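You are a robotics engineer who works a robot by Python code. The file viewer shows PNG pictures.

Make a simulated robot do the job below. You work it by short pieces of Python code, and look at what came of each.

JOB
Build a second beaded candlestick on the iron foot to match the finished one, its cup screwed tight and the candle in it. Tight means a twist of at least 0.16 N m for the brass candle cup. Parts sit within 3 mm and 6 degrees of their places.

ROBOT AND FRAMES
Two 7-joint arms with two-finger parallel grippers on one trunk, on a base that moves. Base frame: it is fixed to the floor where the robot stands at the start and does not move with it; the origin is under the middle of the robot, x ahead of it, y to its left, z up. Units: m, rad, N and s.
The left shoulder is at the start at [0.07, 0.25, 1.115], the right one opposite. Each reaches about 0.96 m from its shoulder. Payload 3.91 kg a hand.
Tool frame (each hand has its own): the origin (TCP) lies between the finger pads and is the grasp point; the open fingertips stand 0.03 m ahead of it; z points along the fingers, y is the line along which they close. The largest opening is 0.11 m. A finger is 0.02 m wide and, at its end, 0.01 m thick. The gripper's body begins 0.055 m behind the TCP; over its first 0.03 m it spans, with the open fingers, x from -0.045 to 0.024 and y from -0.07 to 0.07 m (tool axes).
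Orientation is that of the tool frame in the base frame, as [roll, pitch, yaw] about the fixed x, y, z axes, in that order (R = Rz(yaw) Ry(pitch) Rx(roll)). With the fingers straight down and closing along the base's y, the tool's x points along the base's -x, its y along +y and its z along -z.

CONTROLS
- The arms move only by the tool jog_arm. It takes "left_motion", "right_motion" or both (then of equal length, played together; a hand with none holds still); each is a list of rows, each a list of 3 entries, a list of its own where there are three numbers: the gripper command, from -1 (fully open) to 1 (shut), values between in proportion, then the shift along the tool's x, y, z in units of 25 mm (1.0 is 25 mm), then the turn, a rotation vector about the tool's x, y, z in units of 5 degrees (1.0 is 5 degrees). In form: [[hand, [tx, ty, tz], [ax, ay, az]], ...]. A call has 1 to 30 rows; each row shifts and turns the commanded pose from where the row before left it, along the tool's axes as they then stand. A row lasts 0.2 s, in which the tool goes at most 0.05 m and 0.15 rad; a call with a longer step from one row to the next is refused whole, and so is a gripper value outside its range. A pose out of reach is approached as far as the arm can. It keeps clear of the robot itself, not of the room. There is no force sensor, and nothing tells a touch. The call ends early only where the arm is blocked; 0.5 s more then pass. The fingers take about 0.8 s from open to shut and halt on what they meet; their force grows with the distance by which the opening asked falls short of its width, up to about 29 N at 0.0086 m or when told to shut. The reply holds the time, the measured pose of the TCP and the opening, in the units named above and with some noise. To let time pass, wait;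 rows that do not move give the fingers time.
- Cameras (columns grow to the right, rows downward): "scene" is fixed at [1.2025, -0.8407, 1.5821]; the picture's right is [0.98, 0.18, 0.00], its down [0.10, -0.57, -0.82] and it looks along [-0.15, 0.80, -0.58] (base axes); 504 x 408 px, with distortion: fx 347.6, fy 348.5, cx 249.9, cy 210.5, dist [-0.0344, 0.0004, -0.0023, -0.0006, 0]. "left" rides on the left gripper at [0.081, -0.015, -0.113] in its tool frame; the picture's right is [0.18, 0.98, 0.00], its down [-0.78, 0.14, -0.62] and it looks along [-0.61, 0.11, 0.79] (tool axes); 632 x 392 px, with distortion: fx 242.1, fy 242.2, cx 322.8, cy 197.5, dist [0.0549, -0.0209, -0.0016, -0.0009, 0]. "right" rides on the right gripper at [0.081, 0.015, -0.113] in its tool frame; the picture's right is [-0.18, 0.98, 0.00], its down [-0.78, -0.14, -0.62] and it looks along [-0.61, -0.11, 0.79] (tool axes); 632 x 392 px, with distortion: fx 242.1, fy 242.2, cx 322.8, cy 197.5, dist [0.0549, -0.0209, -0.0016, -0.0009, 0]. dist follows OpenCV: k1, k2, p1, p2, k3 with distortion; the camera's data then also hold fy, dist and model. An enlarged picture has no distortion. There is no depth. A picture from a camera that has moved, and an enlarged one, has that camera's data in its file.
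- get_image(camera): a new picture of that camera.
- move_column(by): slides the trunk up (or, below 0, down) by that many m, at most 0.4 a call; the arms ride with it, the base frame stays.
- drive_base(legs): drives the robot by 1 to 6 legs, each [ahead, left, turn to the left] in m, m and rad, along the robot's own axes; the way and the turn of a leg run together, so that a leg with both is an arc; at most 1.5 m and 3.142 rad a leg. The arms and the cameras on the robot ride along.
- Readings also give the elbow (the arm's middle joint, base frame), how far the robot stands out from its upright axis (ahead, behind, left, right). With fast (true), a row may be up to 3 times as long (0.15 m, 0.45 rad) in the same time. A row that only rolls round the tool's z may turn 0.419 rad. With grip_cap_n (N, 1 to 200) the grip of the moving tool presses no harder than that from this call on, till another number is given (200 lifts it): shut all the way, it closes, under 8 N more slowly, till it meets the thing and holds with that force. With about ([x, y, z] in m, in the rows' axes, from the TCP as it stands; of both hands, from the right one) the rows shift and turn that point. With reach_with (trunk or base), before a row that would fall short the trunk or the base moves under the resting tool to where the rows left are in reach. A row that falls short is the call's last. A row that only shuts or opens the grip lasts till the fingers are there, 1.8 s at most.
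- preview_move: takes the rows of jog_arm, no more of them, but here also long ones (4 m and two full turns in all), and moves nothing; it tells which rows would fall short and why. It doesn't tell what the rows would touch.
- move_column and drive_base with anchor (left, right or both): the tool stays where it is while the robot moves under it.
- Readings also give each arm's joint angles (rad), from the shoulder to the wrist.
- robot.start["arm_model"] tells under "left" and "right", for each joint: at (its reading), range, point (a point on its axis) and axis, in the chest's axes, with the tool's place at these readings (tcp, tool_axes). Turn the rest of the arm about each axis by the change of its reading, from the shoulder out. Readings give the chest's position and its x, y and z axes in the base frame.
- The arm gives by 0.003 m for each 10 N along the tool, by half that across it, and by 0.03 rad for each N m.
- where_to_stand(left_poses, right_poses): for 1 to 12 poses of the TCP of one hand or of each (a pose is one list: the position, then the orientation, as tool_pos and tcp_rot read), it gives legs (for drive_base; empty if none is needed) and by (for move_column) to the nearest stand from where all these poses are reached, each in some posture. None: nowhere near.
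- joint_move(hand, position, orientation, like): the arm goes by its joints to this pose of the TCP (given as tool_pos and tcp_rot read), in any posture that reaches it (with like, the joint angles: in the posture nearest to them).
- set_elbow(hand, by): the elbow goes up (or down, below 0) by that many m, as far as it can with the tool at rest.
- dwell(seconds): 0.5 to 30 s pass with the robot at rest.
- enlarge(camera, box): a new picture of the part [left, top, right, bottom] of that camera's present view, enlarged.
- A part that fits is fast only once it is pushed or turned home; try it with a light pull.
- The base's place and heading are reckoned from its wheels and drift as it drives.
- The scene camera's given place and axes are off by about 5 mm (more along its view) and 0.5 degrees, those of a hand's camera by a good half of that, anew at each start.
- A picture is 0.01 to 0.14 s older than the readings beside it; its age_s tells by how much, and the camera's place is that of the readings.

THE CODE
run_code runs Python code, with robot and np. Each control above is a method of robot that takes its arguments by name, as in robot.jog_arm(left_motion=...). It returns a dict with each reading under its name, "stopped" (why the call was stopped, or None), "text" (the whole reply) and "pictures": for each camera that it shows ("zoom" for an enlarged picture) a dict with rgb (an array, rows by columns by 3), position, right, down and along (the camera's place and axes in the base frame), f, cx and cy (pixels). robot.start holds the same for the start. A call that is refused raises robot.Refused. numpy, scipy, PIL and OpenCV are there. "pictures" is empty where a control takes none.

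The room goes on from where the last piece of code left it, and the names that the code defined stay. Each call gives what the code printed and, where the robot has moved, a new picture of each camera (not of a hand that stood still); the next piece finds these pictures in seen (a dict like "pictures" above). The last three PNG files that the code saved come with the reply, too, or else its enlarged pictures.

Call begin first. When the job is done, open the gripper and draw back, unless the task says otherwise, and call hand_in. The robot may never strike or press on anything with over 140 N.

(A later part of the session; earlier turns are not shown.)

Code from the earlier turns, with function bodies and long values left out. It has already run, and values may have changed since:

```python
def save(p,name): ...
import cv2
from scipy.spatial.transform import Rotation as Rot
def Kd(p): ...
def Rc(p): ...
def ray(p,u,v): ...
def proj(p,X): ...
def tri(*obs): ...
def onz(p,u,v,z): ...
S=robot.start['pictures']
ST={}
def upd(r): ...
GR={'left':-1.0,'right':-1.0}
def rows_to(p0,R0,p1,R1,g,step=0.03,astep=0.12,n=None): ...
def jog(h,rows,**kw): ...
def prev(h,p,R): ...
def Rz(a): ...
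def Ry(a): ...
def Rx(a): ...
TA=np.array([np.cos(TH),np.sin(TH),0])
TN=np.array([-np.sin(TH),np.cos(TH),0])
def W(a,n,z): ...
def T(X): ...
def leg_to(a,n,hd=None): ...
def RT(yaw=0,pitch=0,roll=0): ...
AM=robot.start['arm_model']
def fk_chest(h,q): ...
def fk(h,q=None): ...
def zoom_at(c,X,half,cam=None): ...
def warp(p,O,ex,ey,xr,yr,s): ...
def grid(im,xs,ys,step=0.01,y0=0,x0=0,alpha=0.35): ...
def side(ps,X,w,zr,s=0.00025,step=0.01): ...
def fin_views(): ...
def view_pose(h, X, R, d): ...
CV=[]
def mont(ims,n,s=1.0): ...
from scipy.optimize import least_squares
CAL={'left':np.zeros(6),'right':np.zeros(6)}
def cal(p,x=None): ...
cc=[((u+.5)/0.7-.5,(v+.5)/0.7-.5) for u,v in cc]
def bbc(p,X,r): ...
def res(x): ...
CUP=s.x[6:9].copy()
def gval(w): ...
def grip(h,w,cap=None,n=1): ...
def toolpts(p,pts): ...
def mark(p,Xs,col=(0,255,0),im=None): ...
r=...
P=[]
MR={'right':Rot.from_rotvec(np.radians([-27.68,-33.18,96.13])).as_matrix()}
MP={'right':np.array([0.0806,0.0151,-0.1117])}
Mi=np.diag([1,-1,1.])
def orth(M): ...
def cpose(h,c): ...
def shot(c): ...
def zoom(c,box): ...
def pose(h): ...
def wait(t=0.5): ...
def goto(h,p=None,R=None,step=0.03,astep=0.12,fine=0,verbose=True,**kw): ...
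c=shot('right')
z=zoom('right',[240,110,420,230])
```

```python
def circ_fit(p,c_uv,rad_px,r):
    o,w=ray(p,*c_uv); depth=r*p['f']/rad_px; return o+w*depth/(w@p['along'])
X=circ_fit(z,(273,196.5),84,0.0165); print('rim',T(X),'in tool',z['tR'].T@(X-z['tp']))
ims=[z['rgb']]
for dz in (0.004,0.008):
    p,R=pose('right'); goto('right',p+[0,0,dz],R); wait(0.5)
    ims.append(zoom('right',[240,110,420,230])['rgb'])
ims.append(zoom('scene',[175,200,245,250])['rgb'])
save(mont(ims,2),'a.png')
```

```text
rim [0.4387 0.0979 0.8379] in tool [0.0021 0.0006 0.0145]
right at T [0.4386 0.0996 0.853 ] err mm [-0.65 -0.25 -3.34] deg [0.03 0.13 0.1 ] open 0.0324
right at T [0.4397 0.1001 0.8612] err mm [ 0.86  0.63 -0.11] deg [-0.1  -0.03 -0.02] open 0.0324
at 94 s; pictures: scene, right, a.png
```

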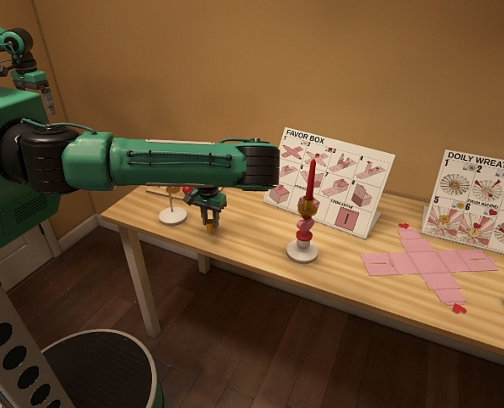

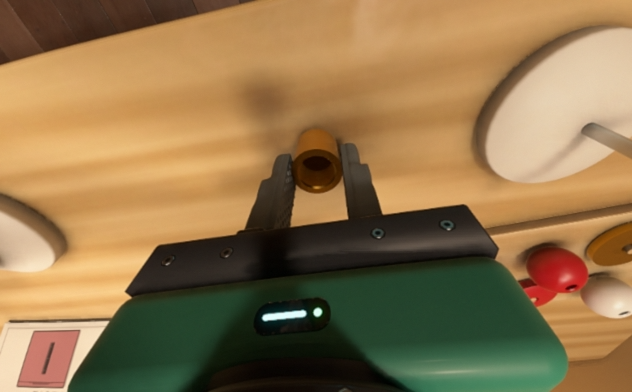

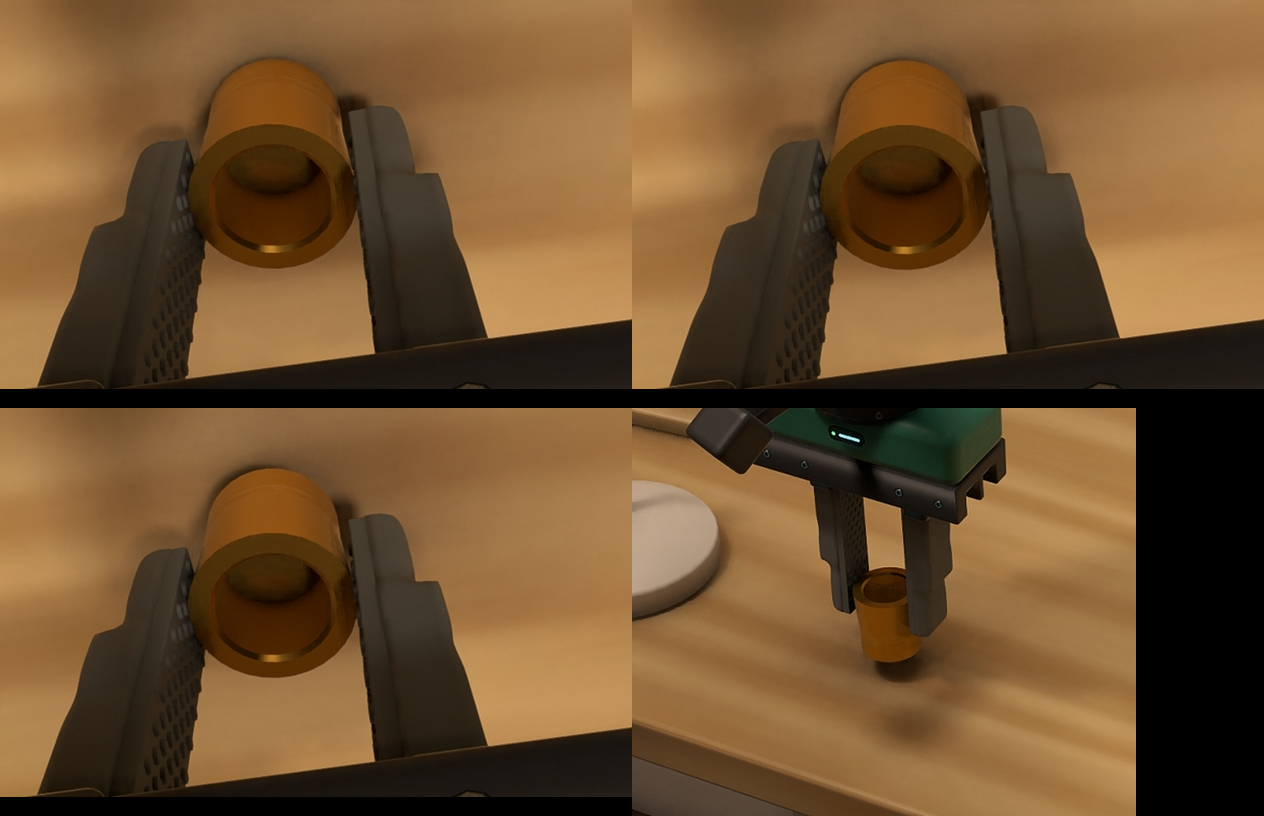

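```python
def nudge(h,d,n=1,R=None):
    R=pose(h)[1] if R is None else R
    return jog(h,[[GR[h],(R.T@np.array(d)/n/0.025).tolist(),[0,0,0]]]*n)
nudge('right',[0,0,-0.0085],2); wait(0.5); print(T(pose('right')[0]))
grip('right',0.06); wait(0.5)
nudge('right',[0,0,0.06],4)
goto('right',W(0.33,0.07,1.08),RT(0,0))
def ik(h,p,R,q0,w=0.02):
    rg=np.array(AM[h]['range']); q0=np.clip(q0,rg[:,0]+.01,rg[:,1]-.01)
    def f(q):
        a,b,_=fk(h,q); return np.r_[(a-p)*100,Rot.from_matrix(b@R.T).as_rotvec()*20,w*(q-q0)]
    s=least_squares(f,q0,bounds=(rg[:,0],rg[:,1])); return s.x,np.linalg.norm(s.fun[:6])
print(ST['right_joint angles'],T(ST['right_elbow']))
FOOT=W(0.267,0.105,0)
for nm,p,R in [('view',W(0.13,0.105,0.97),RT(-90,52)),('view2',W(0.15,0.04,0.97),RT(-60,52)),('hold',W(0.245,0.092,0.825),RT(-60,60,180)),('hold2',W(0.25,0.087,0.825),RT(-45,60,180))]:
    for q0 in ([1.5,1.2,1.5,2,1,1.5,2],[1.5,1.2,1.5,2,1,1.5,-1],[-0.58,2.13,.83,2.25,-1.1,1.4,-2.1],[-0.58,2.13,.83,2.25,-1.1,1.4,1.0],[0.5,0.8,0.8,1.8,0.5,0.5,0]):
        q,e=ik('left',p,R,np.array(q0)); print(nm,q.round(2),round(e,3),T(fk('left',q)[2][3]))
```

```text
[0.4385 0.0998 0.854 ]
right opening 0.0602
right at T [0.3296 0.0686 1.0801] err mm [-0.45 -1.36  0.15] deg [-0.01  0.07  0.01] open 0.0602
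[1.775, 0.918, -1.778, 2.176, -1.499, 1.464, -1.897] [ 0.6741 -0.0712  1.3094]
view [1.42 0.09 2.57 2.51 1.4  2.01 3.  ] 57.875 [-0.18    0.0626  1.1832]
view [ 1.7  -0.4   2.57  1.47  1.72  1.82  0.41] 14.804 [0.0135 0.0445 1.2914]
view [-1.15  2.57  0.69  2.08 -2.84 -0.12 -1.99] 8.08 [-0.34   -0.0086  1.3867]
view [-1.15  2.57  0.69  2.08  0.3   0.12  1.15] 8.081 [-0.34   -0.0086  1.3867]
view [ 0.53  0.39 -0.71  1.91 -1.89  1.28  2.48] 0.0 [-0.2733 -0.1252  0.9455]
view2 [1.1  0.17 2.57 2.51 0.94 2.01 3.  ] 57.81 [-0.2131  0.0137  1.0675]
view2 [ 1.73 -0.4   2.57  1.98  1.95  1.91  0.23] 20.957 [0.0135 0.0435 1.3023]
view2 [-1.15  2.57  0.75  2.32 -2.86  0.33 -1.59] 9.485 [-0.3392 -0.0084  1.3877]
view2 [-1.15  2.57  0.71  2.33 -0.03 -0.35  1.82] 9.345 [-0.3398 -0.0085  1.3869]
view2 [-0.08 -0.27 -0.34  2.24 -2.81  1.58  2.44] 0.0 [-0.0177 -0.3382  0.8776]
hold [ 2.97  2.57  2.37  2.1   0.49 -0.3   2.87] 20.193 [-0.3389 -0.3733  0.9211]
hold [ 2.97  2.57  2.37  2.1   0.49 -0.3   2.87] 20.193 [-0.3389 -0.3733  0.9211]
hold [-1.15  2.57  0.62  2.22 -0.49 -0.23 -0.92] 26.286 [-0.3409 -0.0088  1.3856]
hold [-1.15  2.57  0.62  2.22 -0.49 -0.23 -0.92] 26.286 [-0.3409 -0.0088  1.3856]
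hold [ 0.1   0.03 -0.69  1.72 -2.63  0.8  -0.48] 0.0 [-0.1333 -0.2708  0.8647]
hold2 [ 2.97  2.57  2.37  2.09  0.42 -0.27  3.  ] 20.4 [-0.3389 -0.3733  0.9211]
hold2 [ 2.97  2.57  2.37  2.09  0.42 -0.27  3.  ] 20.4 [-0.3389 -0.3733  0.9211]
hold2 [-1.15  2.57  0.63  2.25 -0.23 -0.32 -1.01] 27.336 [-0.3408 -0.0087  1.3858]
hold2 [-1.15  2.57  0.63  2.25 -0.23 -0.32 -1.01] 27.336 [-0.3408 -0.0087  1.3858]
hold2 [-0.21 -0.4  -0.34  1.74 -2.86  0.8  -0.84] 0.782 [ 0.0299 -0.3849  0.8996]
at 100 s; pictures: scene, right
```

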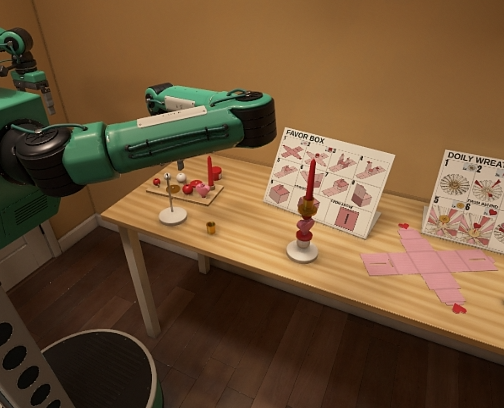

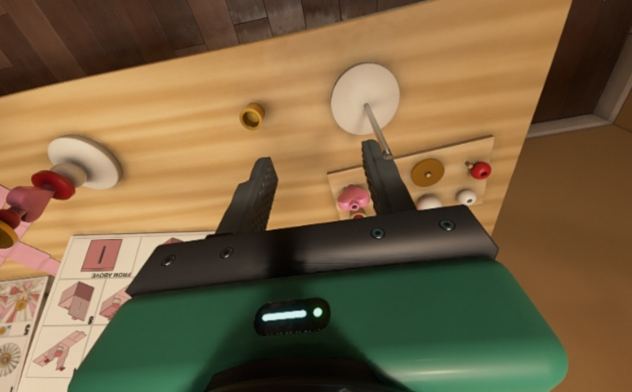

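```python
rng=np.random.default_rng(0)
def iks(h,p,R,N=25):
    rg=np.array(AM[h]['range']); out=[]
    for k in range(N):
        q,e=ik(h,p,R,rng.uniform(rg[:,0],rg[:,1]))
        if e<0.05: out.append((np.minimum(q-rg[:,0],rg[:,1]-q).min(),q))
    out.sort(key=lambda t:-t[0]); return out
import time
t=time.time()
for nm,p,R in [('view',W(0.13,0.105,0.97),RT(-90,52)),('view2',W(0.15,0.04,0.97),RT(-60,52)),('hold',W(0.245,0.092,0.825),RT(-60,60,180)),('hold2',W(0.25,0.087,0.825),RT(-45,60,180)),('hold3',W(0.24,0.105,0.825),RT(-90,55,180))]:
    for m,q in iks('left',p,R,16)[:5]: print(nm,round(m,2),q.round(2),T(fk('left',q)[2][3]))
print(time.time()-t)
```

```text
view 0.61 [ 0.63  0.48 -0.86  1.91  1.33 -1.14 -0.62] [-0.3053 -0.1042  0.9772]
view 0.61 [ 0.49  0.34 -0.65  1.91  1.21 -1.34 -0.68] [-0.2559 -0.1352  0.9323]
view 0.24 [ 1.78  0.46 -2.33  1.91  0.08  0.15  1.34] [-0.2966  0.0328  1.3226]
view 0.13 [ 1.81  0.43 -2.38  1.91 -2.74 -0.16 -2.1 ] [-0.2858  0.0351  1.3353]
view 0.11 [ 1.81  0.43 -2.38  1.91 -2.75 -0.16 -2.08] [-0.2865  0.035   1.3346]
view2 0.28 [ 0.47  0.47 -0.97  2.24  0.55 -1.12  0.21] [-0.2991 -0.1536  0.9413]
view2 0.27 [ 0.04 -0.02 -0.48  2.24  0.44 -1.46 -0.42] [-0.1173 -0.2955  0.8623]
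view2 0.25 [ 1.73  0.37 -2.32  2.24 -0.02 -0.69  1.79] [-0.2649  0.0476  1.3089]
view2 0.23 [ 0.82  0.6  -1.35  2.24 -2.64  0.94 -2.58] [-0.344  -0.0755  1.0328]
view2 0.15 [ 0.03 -0.03 -0.47  2.24 -2.71  1.47  2.7 ] [-0.1109 -0.2988  0.8623]
hold 0.23 [-0.01 -0.13 -0.51  1.72 -2.64  0.91 -0.73] [-0.0698 -0.3139  0.8659]
hold 0.22 [-0.03 -0.18 -0.46  1.72  0.5  -0.93  2.35] [-0.0532 -0.3227  0.8686]
hold 0.15 [ 1.34  0.15 -2.28  1.72  2.71  0.63  2.01] [-0.1788  0.0565  1.1567]
hold 0.07 [ 0.48  0.31 -1.2   1.72 -2.79  0.58  0.25] [-0.236  -0.1411  0.9222]
hold 0.04 [-0.11 -0.36 -0.3   1.72  0.46 -1.03  2.13] [ 0.0127 -0.3485  0.8885]
hold2 0.5 [ 1.14  0.19 -2.06  1.75 -0.24 -0.89 -1.41] [-0.1928  0.0276  1.086 ]
hold2 0.25 [ 1.34  0.05 -2.32  1.75 -0.23 -0.95 -1.09] [-0.1382  0.059   1.1559]
hold2 0.0 [-0.21 -0.4  -0.37  1.75  0.2  -0.8   2.38] [ 0.0303 -0.3848  0.8998]
hold2 0.0 [-0.21 -0.4  -0.37  1.75  0.2  -0.8   2.38] [ 0.0303 -0.3848  0.8998]
hold2 0.0 [-0.21 -0.4  -0.37  1.75  0.2  -0.8   2.38] [ 0.0303 -0.3848  0.8998]
hold3 0.75 [ 0.94  0.35 -1.59  1.53 -1.58  0.46 -0.73] [-0.2502 -0.0195  1.0338]
hold3 0.73 [ 1.08  0.33 -1.79  1.53 -1.41  0.32 -0.76] [-0.2446  0.0092  1.0753]
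hold3 0.72 [ 0.72  0.32 -1.29  1.53 -1.76  0.68 -0.76] [-0.2405 -0.0684  0.9755]
hold3 0.72 [ 1.12  0.32 -1.85  1.53 -1.34  0.27 -0.79] [-0.241   0.017   1.0881]
hold3 0.66 [ 0.57  0.26 -1.06  1.53  1.26 -0.85  2.32] [-0.2182 -0.109   0.9367]
33.704121351242065
at 100 s; pictures: none, as the robot has not moved
```

```python
q0=np.array([0.9,0.4,-1.3,1.8,-1.5,0.8,-0.7])
for nm,p,R in [('mid',W(-0.05,0.08,1.15),RT(-80,80,180)),('view',W(0.12,0.08,0.92),RT(-80,92,180)),('view',W(0.12,0.105,0.92),RT(-90,92,180)),('hold3',W(0.24,0.105,0.825),RT(-90,55,180))]:
    q,e=ik('left',p,R,q0); print(nm,q.round(2),round(e,3),[T(x).round(2) for x in fk('left',q)[2][[3,5]]])
    if nm=='mid': qm=q
```

```text
mid [ 0.53  1.09 -0.57  2.17 -0.92  0.71 -0.97] 0.0 [array([-0.48, -0.22,  1.1 ]), array([-0.23,  0.05,  1.18])]
view [ 0.19  0.46 -0.67  1.78 -1.12  0.7  -1.51] 0.0 [array([-0.3 , -0.24,  0.91]), array([-0.07,  0.05,  0.91])]
view [ 0.33  0.43 -0.71  1.63 -1.02  0.91 -1.55] 0.0 [array([-0.29, -0.19,  0.92]), array([-0.07,  0.11,  0.91])]
hold3 [ 0.79  0.33 -1.38  1.53 -1.71  0.61 -0.75] 0.0 [array([-0.25, -0.05,  0.99]), array([0.08, 0.1 , 0.93])]
at 100 s; pictures: none, as the robot has not moved
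```

```python
def eul(R): return Rot.from_matrix(R).as_euler('xyz').tolist()
try:
    r=upd(robot.joint_move(hand='left',position=W(-0.08,0.06,1.17).tolist(),orientation=eul(RT(-80,80,180)),like=qm.tolist())); print(r['text'])
except robot.Refused as e: print('refused',e)
```

```text
time_s: 104.5
left_tool_pos: [0.3901, 0.1843, 1.1698]
left_tcp_rot: [-3.124, -1.399, -0.099]
left_opening: 0.1099
left_joint angles: [0.73, 1.326, -0.833, 2.213, -0.553, 0.623, -1.262]
left_elbow: [-0.1126, -0.0008, 1.1945]
right_tool_pos: [0.7884, 0.0907, 1.081]
right_tcp_rot: [-3.139, 0.002, -1.822]
right_opening: 0.0602
right_joint angles: [1.758, 0.918, -1.775, 2.176, -1.511, 1.461, -1.897]
right_elbow: [1.0852, -0.1312, 1.3138]
trunk travel left (down, up): [-0.699, 0.241]
robot x, y, heading: [0.4668, -0.3111, 1.32]
stands out: [0.528, 0.29, 0.715, 0.629]
chest position: [0.466, -0.3042, 1.2664]
chest axes: [[0.2486, 0.9686, -0.003], [-0.9686, 0.2486, -0.0004], [0.0003, 0.003, 1.0]]
at 105 s; pictures: scene, left
```

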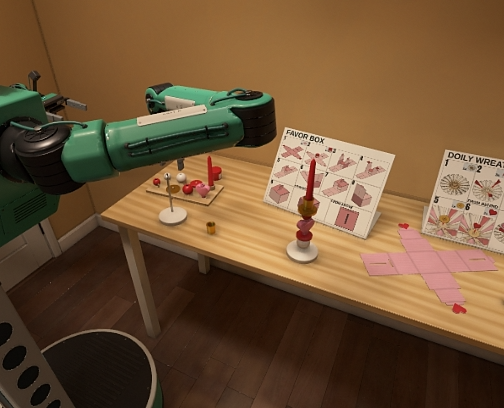

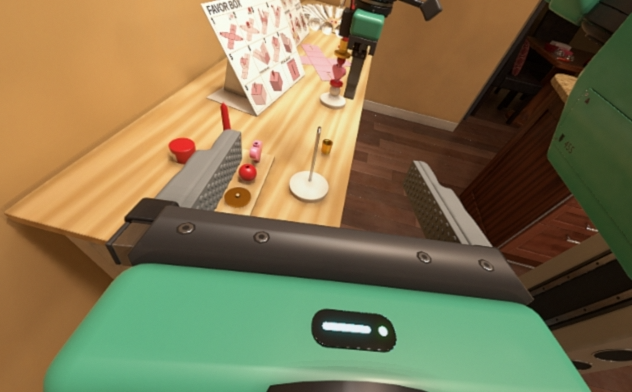

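```python
goto('left',W(0.08,0.07,1.0),RT(-80,92,180))
goto('left',W(0.12,0.08,0.93),RT(-80,95,180)); wait(1)
print(ST['left_joint angles'],T(ST['left_elbow']))
c=shot('left'); VL=[c]+[zoom_at('left',FOOT+[0,0,z],50,c) for z in(0.83,0.91,0.98)]
save(side(VL,FOOT,0.07,(0.78,1.02)),'a.png')
save(zoom_at('left',FOOT+[0,0,0.98],20,c),'b.png')
```

```text
left at T [0.0794 0.0684 0.9994] err mm [-0.58 -1.56 -0.62] deg [-0.13  0.01 -0.16] open 0.1099
left at T [0.1196 0.0799 0.9299] err mm [-0.44 -0.13 -0.14] deg [-0.06 -0.19  0.15] open 0.1099
[0.358, 0.597, -0.946, 1.785, -0.668, 0.525, -1.831] [-0.3464 -0.2007  0.948 ]
at 109 s; pictures: scene, left, a.png, b.png
```

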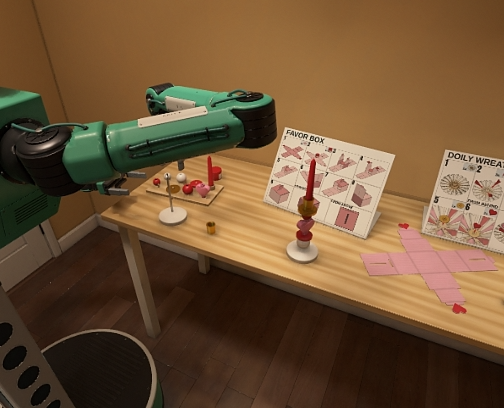

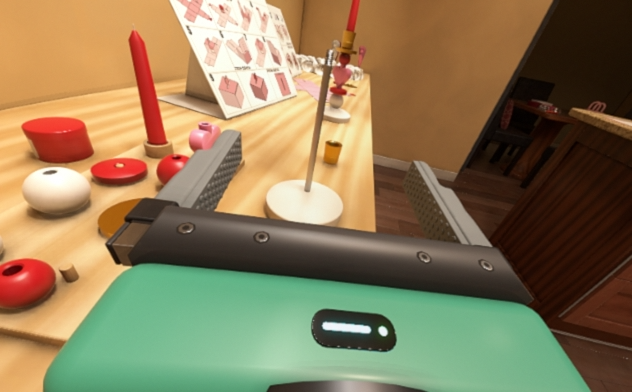

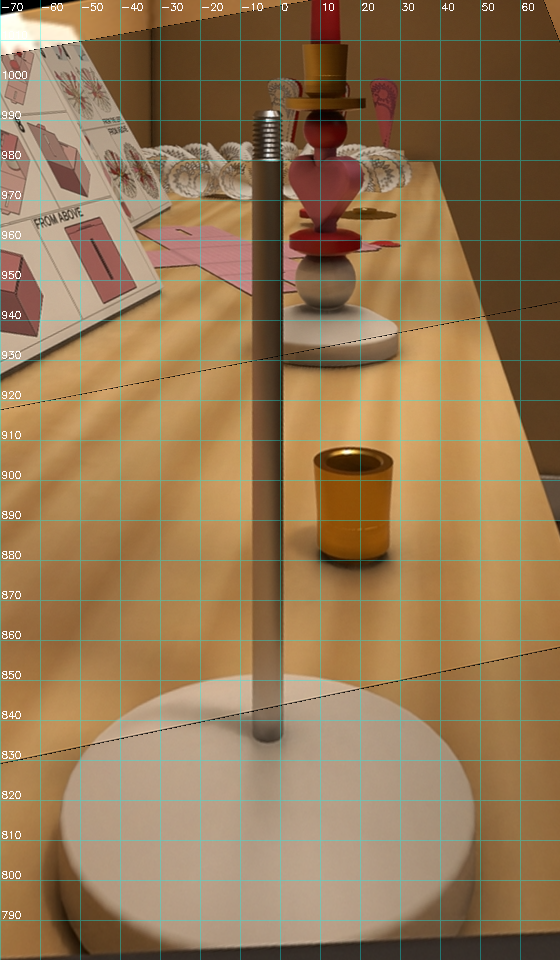

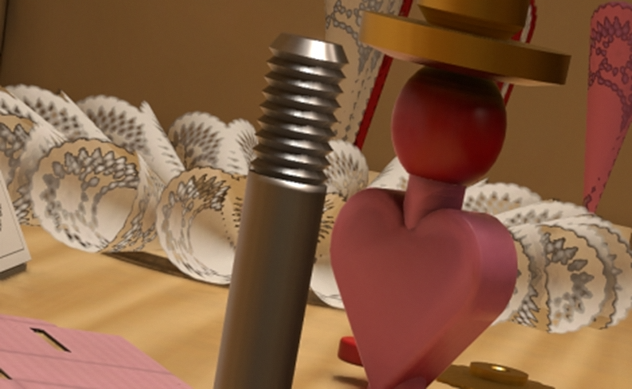

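```python
goto('left',W(0.02,0.06,0.93),RT(-80,95,180))
grip('right',0.11)
RV=[]
def multi(h,Xs,half=30):
    wait(0.8); c=shot(h); out=[c]
    for X in Xs:
        u,v=proj(c,X)[0]
        out.append(zoom_at(h,X,half,c) if (10<u<620 and 10<v<380) else None)
    return out
TIP=FOOT+[0,0,0.99]
for p,R in [(W(0.20,0.36,1.07),RT(0,0)),(W(0.26,0.17,1.06),RT(0,0))]:
    goto('right',p,R); RV.append(multi('right',[TIP,W(0.11,0.29,0.83),W(0.19,0.29,0.83),W(0.27,0.30,0.83)],45))
print(ST['right_joint angles'])
def top(ps,z,ar,nr,s=0.0003,step=0.01):
    out=None
    for p in ps:
        if p is None: continue
        im,xs,ys=warp(p,W(0,0,z),TA,TN,ar,nr,s)
        m=cv2.erode((im.sum(2)>0).astype(np.uint8),np.ones((5,5)))[...,None]>0
        out=im if out is None else np.where(m,im,out)
    return grid(out,xs,ys,step,alpha=0.2)
save(top(RV[0],0.83,(0.04,0.38),(0.2,0.42)),'a.png')
save(top(RV[1],0.83,(0.04,0.38),(0.2,0.42)),'b.png')
```

```text
left at T [0.0209 0.0588 0.9296] err mm [ 0.87 -1.15 -0.38] deg [ 0.02 -0.09  0.18] open 0.1099
right opening 0.11
right at T [0.1986 0.3604 1.07  ] err mm [-1.42  0.43 -0.01] deg [-0.12  0.09  0.03] open 0.11
right at T [0.2624 0.1698 1.0599] err mm [ 2.36 -0.24 -0.12] deg [-0.15  0.05  0.  ] open 0.11
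[1.712, 0.644, -1.782, 1.819, -1.492, 1.422, -1.983]
at 118 s; pictures: scene, right, left, a.png, b.png
```

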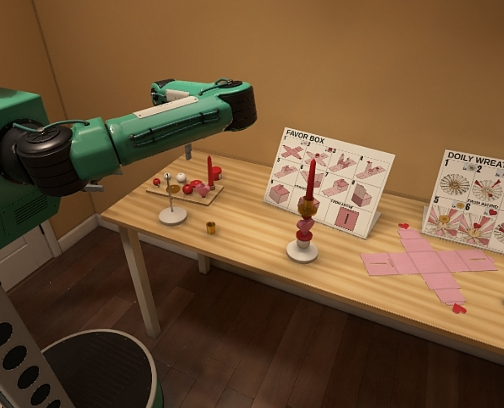

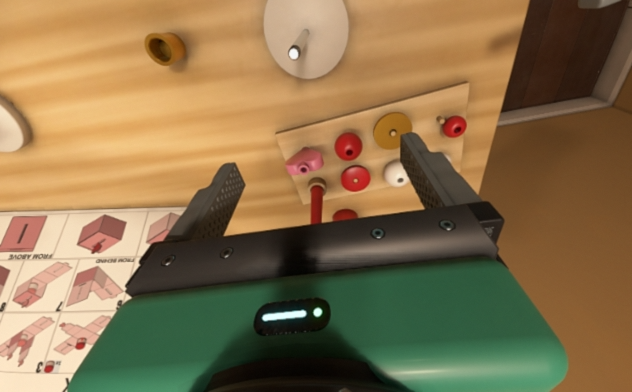

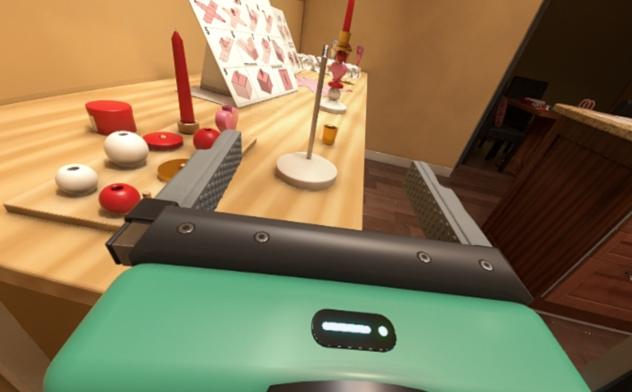

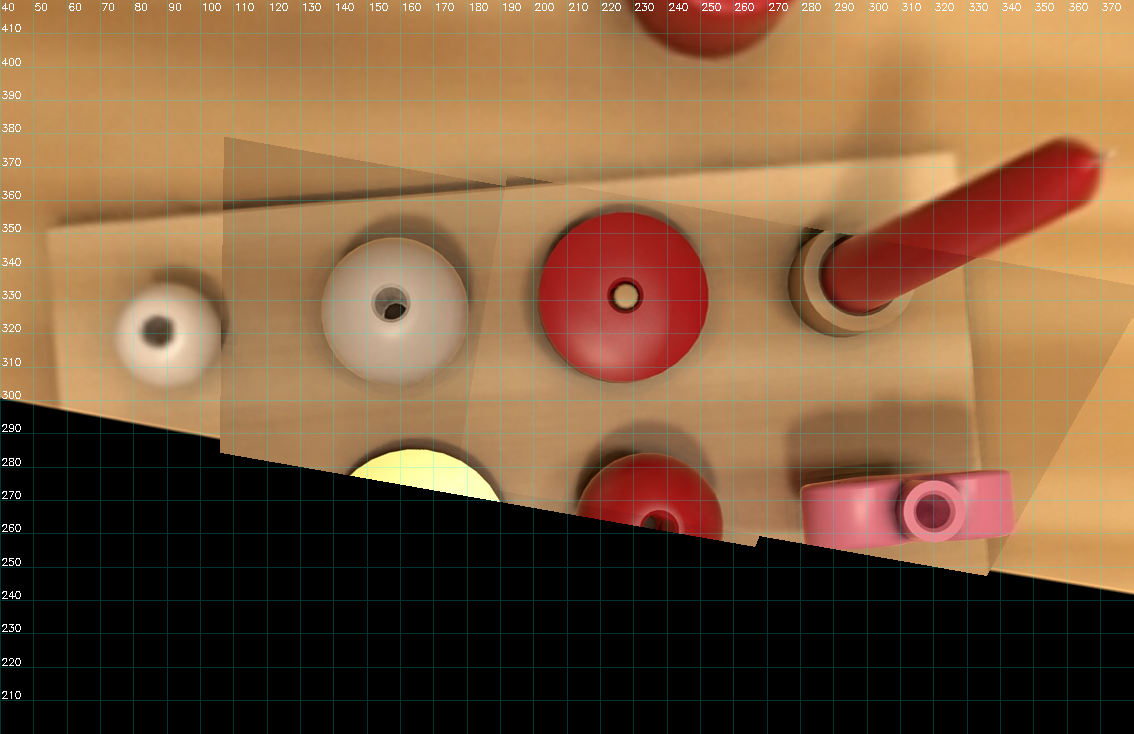

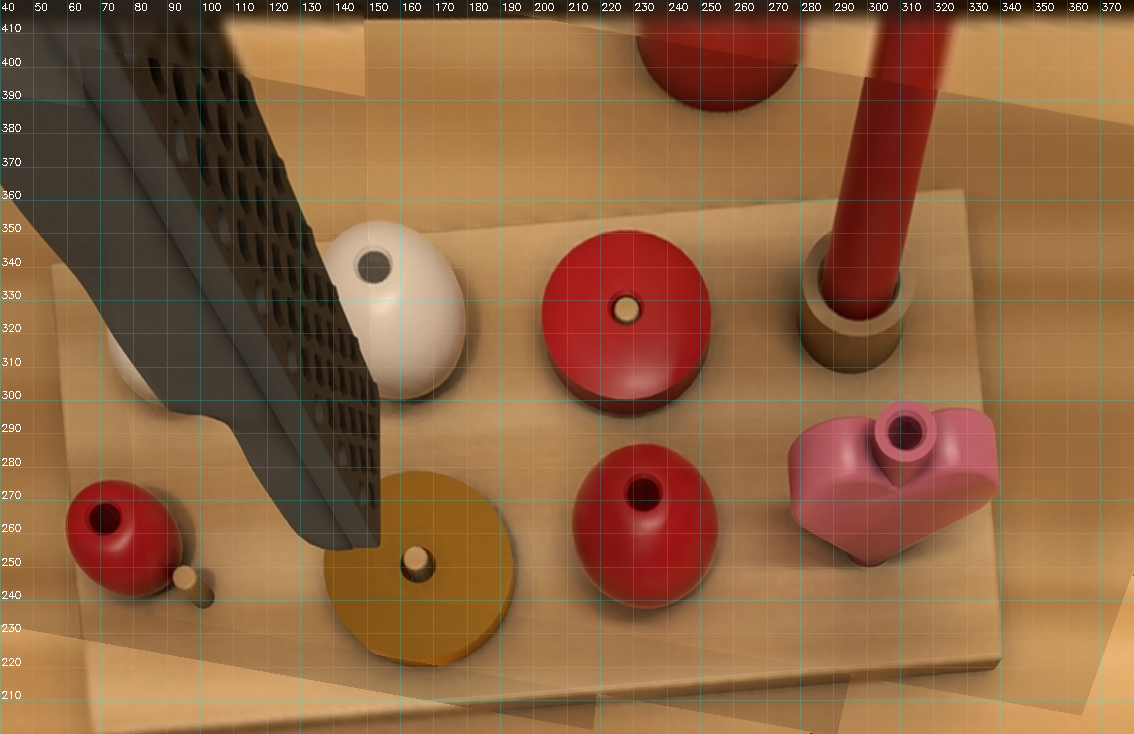

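```python
def tri_plane(obs,z):
    o=[]
    for p,(a,n) in obs:
        u,v=proj(p,W(a/1000,n/1000,z))[0]; o.append((p,u,v))
    return tri(*o)
A,B=RV[0][0],RV[1][0]
FE={}
for nm,a,b in [('rpeg',(227.7,331.2),(228,327.2)),('white',(157.2,328.7),(152.2,340)),('heart',(320.2,266.7),(311.5,290.2)),('bigred',(237.7,261.7),(232.8,271.8))]:
    X,e=tri_plane([(A,a),(B,b)],0.83); FE[nm]=X; print(nm,T(X),e*1000)
def along_ray(p,an,z0,z):
    X=W(an[0]/1000,an[1]/1000,z0); o=p['position']; return o+(X-o)*(z-o[2])/(X[2]-o[2])
FE['bpeg']=along_ray(B,(164.5,252.6),0.83,FE['rpeg'][2]); FE['epeg']=along_ray(B,(95.3,246.8),0.83,FE['rpeg'][2])
FE['sred']=along_ray(B,(71.5,264.5),0.83,0.84)
X,e=tri((B,294,52.5),(VL[0],*proj(VL[0],FOOT+[0,0,0.992]+0.004*TN)[0])); FE['tip']=X; print('tip',T(X),e)
print({k:T(v).round(4) for k,v in FE.items()})
RV2=[]
C0=W(0.18,0.24,0.83)
for p,R in [(W(0.17,0.26,1.05),RT(0,0)),(W(0.20,0.20,1.05),RT(-50,0)),(W(0.25,0.20,1.06),RT(-100,0)),(W(0.2,0.16,1.08),RT(-150,0)),(W(0.20,0.12,1.06),RT(-30,15)),(W(0.24,0.10,1.06),RT(15,15))]:
    goto('right',p,R); RV2.append(multi('right',list(FE.values()),33))
save(mont([v[0]['rgb'] for v in RV2],2),'a.png')
```

```text
rpeg [0.2281 0.332  0.8233] [0.4836 0.4836]
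white [0.158  0.3258 0.8499] [0.5315 0.5315]
heart [0.3045 0.2679 0.8688] [0.4763 0.4763]
bigred [0.2341 0.2624 0.8484] [0.699 0.699]
tip [0.2665 0.1085 0.992 ] [0.0004 0.0004]
{'rpeg': array([0.2281, 0.332 , 0.8233]), 'white': array([0.158 , 0.3258, 0.8499]), 'heart': array([0.3045, 0.2679, 0.8688]), 'bigred': array([0.2341, 0.2624, 0.8484]), 'bpeg': array([0.163 , 0.2558, 0.8233]), 'epeg': array([0.0924, 0.2499, 0.8233]), 'sred': array([0.0765, 0.2594, 0.84  ]), 'tip': array([0.2665, 0.1085, 0.992 ])}
right at T [0.1698 0.2628 1.0497] err mm [-0.18  2.76 -0.25] deg [-0.13 -0.03 -0.03] open 0.11
right at T [0.2017 0.1992 1.0493] err mm [ 1.66 -0.82 -0.68] deg [ 0.23 -0.1   0.08] open 0.11
right at T [0.248  0.1995 1.0603] err mm [-2.01 -0.55  0.28] deg [ 0.18 -0.11 -0.32] open 0.11
right at T [0.201  0.1612 1.0805] err mm [1.05 1.18 0.46] deg [ 0.17 -0.01 -0.21] open 0.11
right at T [0.1995 0.1178 1.0585] err mm [-0.52 -2.22 -1.47] deg [-0.1   0.15  0.32] open 0.11
right at T [0.2404 0.0999 1.0591] err mm [ 0.36 -0.07 -0.95] deg [-0.25 -0.19 -0.2 ] open 0.11
at 136 s; pictures: scene, right, a.png
```

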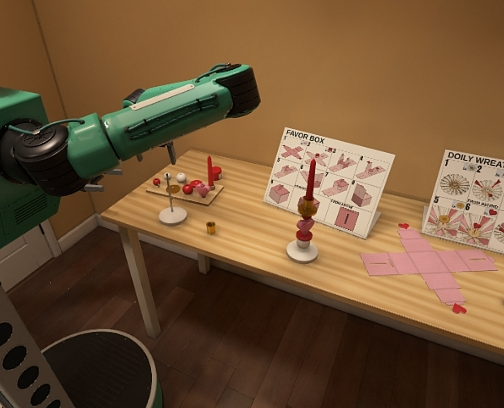

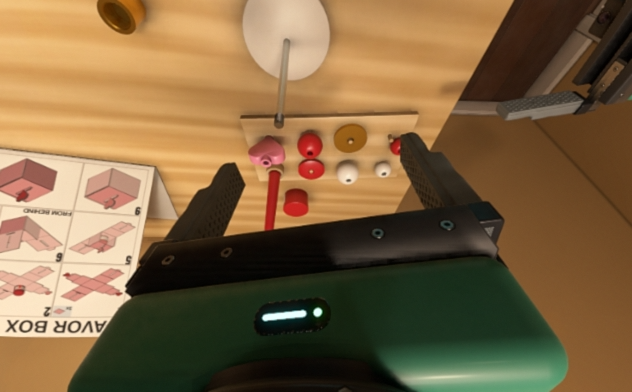

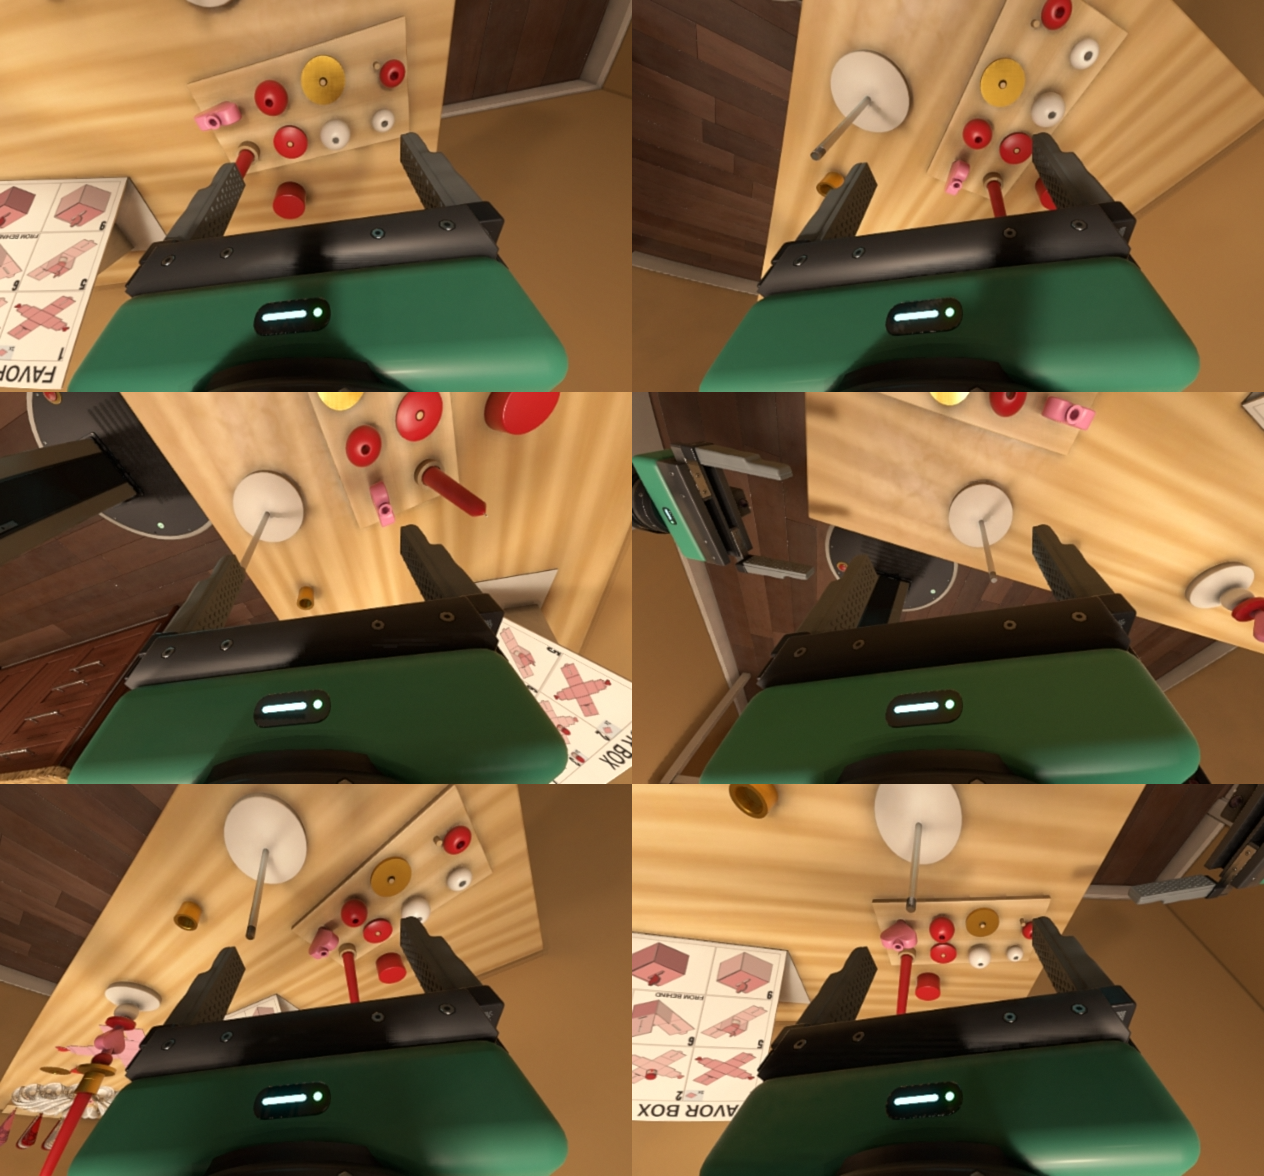

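```python
from scipy.ndimage import map_coordinates, gaussian_filter
RAD={'rpeg':0.0035,'white':0.005,'heart':0.005,'bigred':0.0052,'bpeg':0.0035,'epeg':0.0035,'sred':0.0049,'tip':0.0028}
def cfit(p,X,r,search=0.003,s=0.0001,dr=(0,),ex=TA,ey=TN):
    w=r+search+0.002
    im,xs,ys=warp(p,X,ex,ey,(-w,w),(-w,w),s)
    f=gaussian_filter(np.sqrt(im.astype(float)+8),(1.5,1.5,0)); gy,gx=np.gradient(f,axis=(0,1))
    th=np.linspace(0,2*np.pi,72,endpoint=False); best=(-1,)
    c0x=-xs[0]/s; c0y=ys[0]/s; n=int(search/s)
    ox,oy=np.meshgrid(np.arange(-n,n+1),np.arange(-n,n+1))
    for d in dr:
        rr=(r+d)/s; sc=np.zeros(ox.shape)
        for t in th:
            xi=np.round(c0x+ox+rr*np.cos(t)).astype(int); yi=np.round(c0y+oy+rr*np.sin(t)).astype(int)
            g=np.linalg.norm(gx[yi,xi]*np.cos(t)+gy[yi,xi]*np.sin(t),axis=-1); sc+=np.sqrt(g)
        sc=gaussian_filter(sc,1.0); k=np.unravel_index(sc.argmax(),sc.shape)
        if sc[k]>best[0]: best=(sc[k],ox[k],oy[k],rr)
    sc,dx,dy,rr=best
    Xc=X+dx*s*ex-dy*s*ey
    o=im.copy()
    for t in th[::3]: cv2.circle(o,(int(round(c0x+dx+rr*np.cos(t))),int(round(c0y+dy+rr*np.sin(t)))),1,(0,255,0),-1)
    return Xc,rr*s,sc/72,o
names=list(FE); OBS=[]; tiles=[]
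for i,v in enumerate(RV2):
    for j,nm in enumerate(names):
        z=v[j+1]
        if z is None: tiles.append(np.zeros((160,160,3),np.uint8)); continue
        Xc,rr,sc_,o=cfit(z,FE[nm],RAD[nm],dr=(-0.0003,0,0.0003))
        OBS.append((i,nm,z,proj(z,Xc)[0])); o=cv2.resize(o,(160,160)); cv2.putText(o,'%d %s %.1f'%(i,nm,rr*1000),(2,12),0,0.4,(255,255,255),1); tiles.append(o)
save(mont(tiles,8),'a.png')
```

```text
at 136 s; pictures: a.png
```

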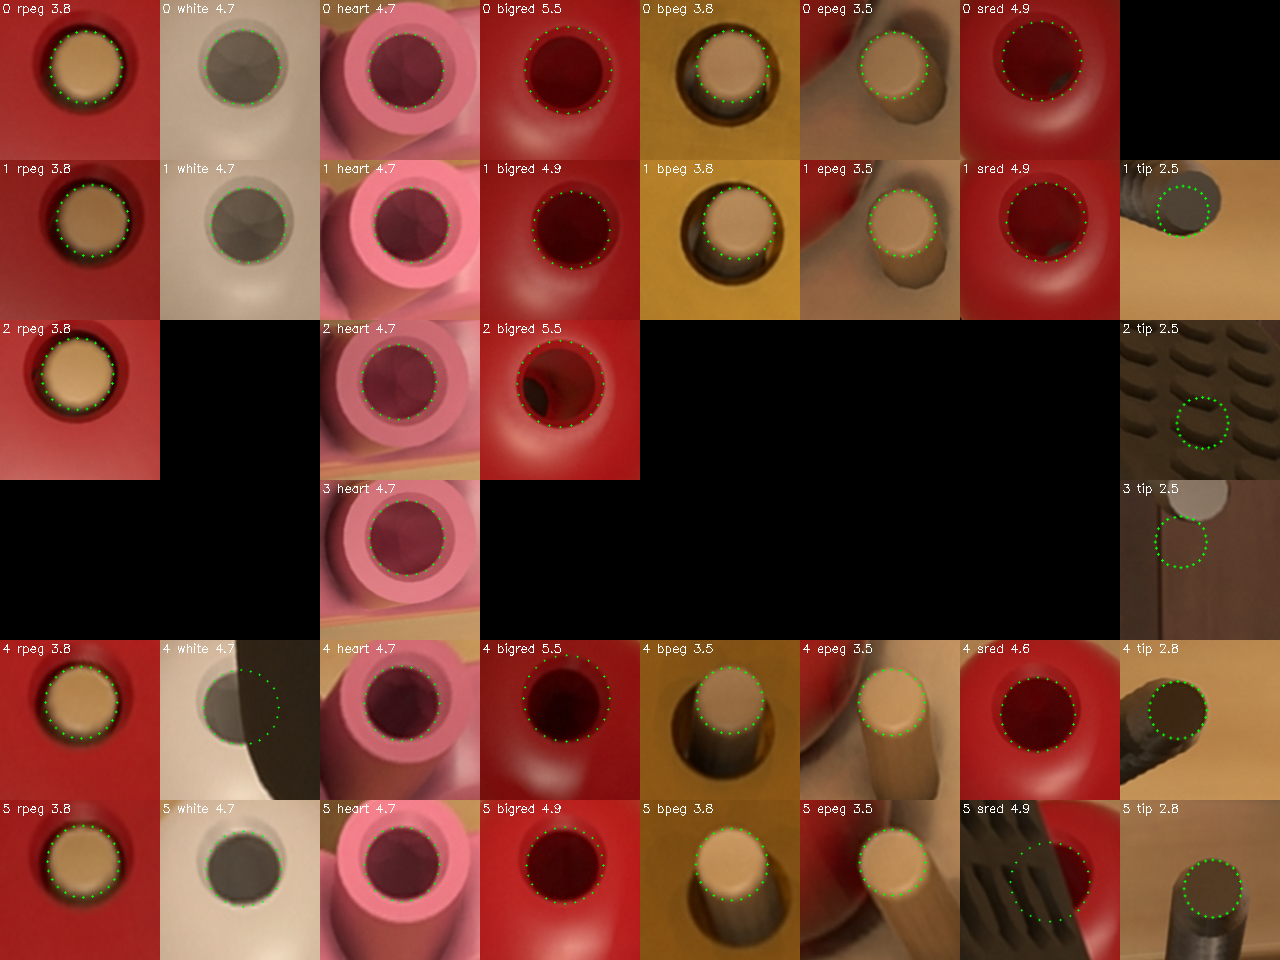

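```python
RAD.update(white=0.0046,heart=0.0046,bigred=0.0046,sred=0.0046,tip=0.003,rpeg=0.0036,bpeg=0.0036,epeg=0.0035)
FE['tip']=W(0.2675,0.110,0.988)
bad={(4,'white'),(5,'sred'),(2,'tip')}
OBS=[]; tiles=[]
for i,v in enumerate(RV2):
    for j,nm in enumerate(names):
        z=v[j+1]
        if z is None or (i,nm) in bad: continue
        Xc,rr,sc_,o=cfit(z,FE[nm],RAD[nm],search=0.004 if nm=='tip' else 0.003)
        OBS.append((('r',i),nm,z,proj(z,Xc)[0])); tiles.append(cv2.resize(o,(130,130)))
save(mont(tiles,10),'a.png')
def BA(OBS,extra=True,hands=('right',)):
    nms=sorted({o[1] for o in OBS}); vs=sorted({o[0] for o in OBS})
    def unpack(x):
        c={'right':x[:6],'left':x[6:12]}; P=dict(zip(nms,x[12:12+3*len(nms)].reshape(-1,3))); V=dict(zip(vs,x[12+3*len(nms):-3].reshape(-1,6))); return c,P,V,x[-3:]
    def f(x):
        c,P,V,cup=unpack(x); r=[]
        for v,nm,z,uv in OBS:
            q=cal(z,c[z['hand']]+V[v]); r+=list((proj(q,P[nm])[0]-uv)/z['f']/0.0007)
        for k in V: r+=list(V[k][:3]/0.0003)+list(V[k][3:]/0.001)
        for h in c: r+=list(c[h][:3]/[0.003,0.003,0.005])+list(c[h][3:]/0.006)
        for (c_,z),uv in zip(CV,cc): r+=list((bbc(cal(z,c['right']),cup,0.0165)-uv)/z['f']/0.0025)
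        return np.array(r)
    x0=np.r_[CAL['right'],CAL['left'],np.ravel([FE[n] for n in nms]),np.zeros(6*len(vs)),CUP]
    s=least_squares(f,x0,loss='soft_l1',x_scale=0.001); c,P,V,cup=unpack(s.x)
    sd=np.sqrt(np.diag(np.linalg.inv(s.jac.T@s.jac)))
    for h,o in(('right',0),('left',6)): print(h,c[h][:3]*1000,np.degrees(c[h][3:]),'sd',sd[o:o+3]*1000,np.degrees(sd[o+3:o+6]))
    print('rms',np.sqrt(np.mean(s.fun[:2*len(OBS)]**2)))
    for k in V: print(k,V[k][:3]*1000,np.degrees(V[k][3:]))
    for k in P: print(k,T(P[k]))
    return c,P,s
c_,P_,s_=BA(OBS)
```

```text
right [ 2.7098  2.1844 -5.7922] [ 0.1133  0.3087 -0.009 ] sd [0.6156 1.3898 1.9707] [0.1216 0.1774 0.1515]
left [-0.  0.  0.] [-0.  0. -0.] sd [3. 3. 5.] [0.3438 0.3438 0.3438]
rms 0.279453784439709
('r', 0) [-0.0877  0.0233  0.177 ] [-0.0183 -0.003  -0.0503]
('r', 1) [ 0.3606 -0.2298 -0.1126] [0.074  0.0432 0.045 ]
('r', 2) [-0.0148  0.1725  0.0977] [-0.0491 -0.007   0.0008]
('r', 3) [-0.0621  0.1636 -0.0031] [-0.0253 -0.0109 -0.0172]
('r', 4) [-0.0514 -0.0446 -0.0608] [-0.0069 -0.0079  0.0321]
('r', 5) [-0.0709  0.0833  0.0576] [ 0.0081 -0.012  -0.0135]
bigred [0.2347 0.2637 0.8495]
bpeg [0.1646 0.2579 0.8237]
epeg [0.0947 0.252  0.8238]
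heart [0.3047 0.2694 0.8697]
rpeg [0.229  0.3338 0.8239]
sred [0.0763 0.2639 0.8357]
tip [0.2682 0.1117 0.9869]
white [0.1588 0.3279 0.8497]
at 136 s; pictures: a.png
```

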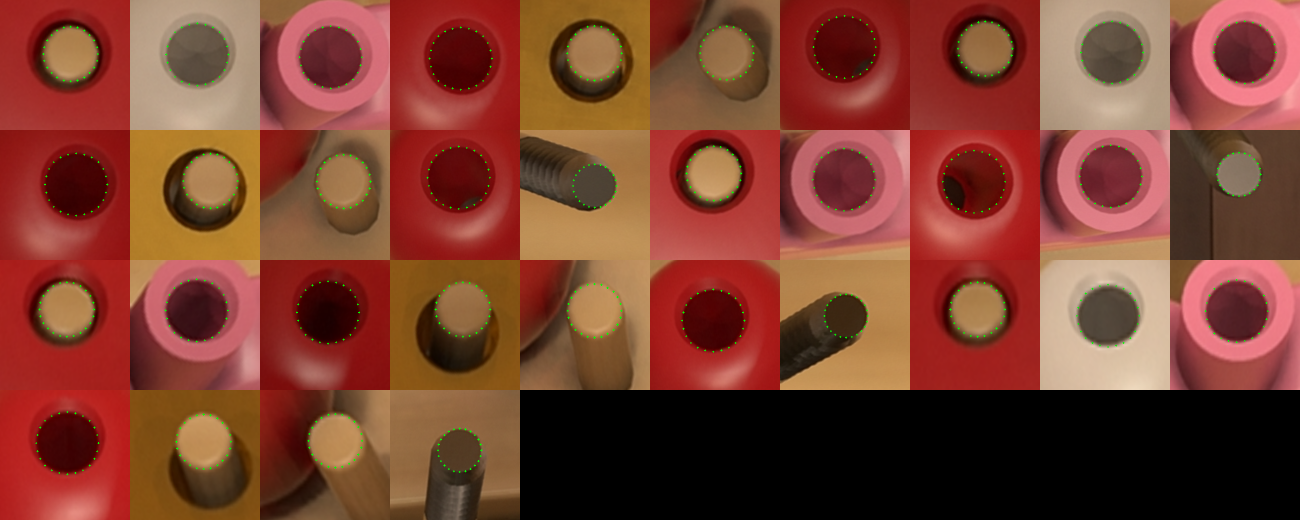

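```python
CAL['right']=c_['right'].copy(); FE.update(P_)
goto('right',W(0.42,0.10,1.10),RT(0,0))
LV=[]
for p,R in [(W(0.05,0.14,1.02),RT(-70,80,180)),(W(0.14,0.22,1.03),RT(-90,60,180)),(W(0.18,0.14,1.06),RT(-75,55,180)),(W(0.08,0.26,0.95),RT(-90,75,180))]:
    goto('left',p,R); LV.append(multi('left',[FE[n] for n in names],33))
save(mont([v[0]['rgb'] for v in LV],2),'a.png')
OL=[]; tiles=[]
for i,v in enumerate(LV):
    for j,nm in enumerate(names):
        z=v[j+1]
        if z is None: tiles.append(np.zeros((160,160,3),np.uint8)); continue
        Xc,rr,sc_,o=cfit(z,FE[nm],RAD[nm],search=0.009,s=0.00015)
        OL.append((('l',i),nm,z,proj(z,Xc)[0])); o=cv2.resize(o,(160,160)); cv2.putText(o,'%d %s'%(i,nm),(2,12),0,0.4,(255,255,255),1); tiles.append(o)
save(mont(tiles,8),'b.png')
```

```text
right at T [0.4201 0.1018 1.1002] err mm [0.1  1.76 0.2 ] deg [0.06 0.62 0.3 ] open 0.11
left at T [0.0504 0.1409 1.0209] err mm [0.36 0.86 0.87] deg [ 0.15  0.26 -0.27] open 0.1099
left at T [0.1393 0.2211 1.0308] err mm [-0.74  1.11  0.82] deg [0.11 0.08 0.01] open 0.1099
left at T [0.1803 0.1392 1.0606] err mm [ 0.28 -0.82  0.65] deg [-0.12 -0.01 -0.15] open 0.1099
left at T [0.0787 0.2601 0.9525] err mm [-1.32  0.11  2.49] deg [-0.23 -0.22  0.33] open 0.1099
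at 149 s; pictures: scene, right, left, a.png, b.png
```

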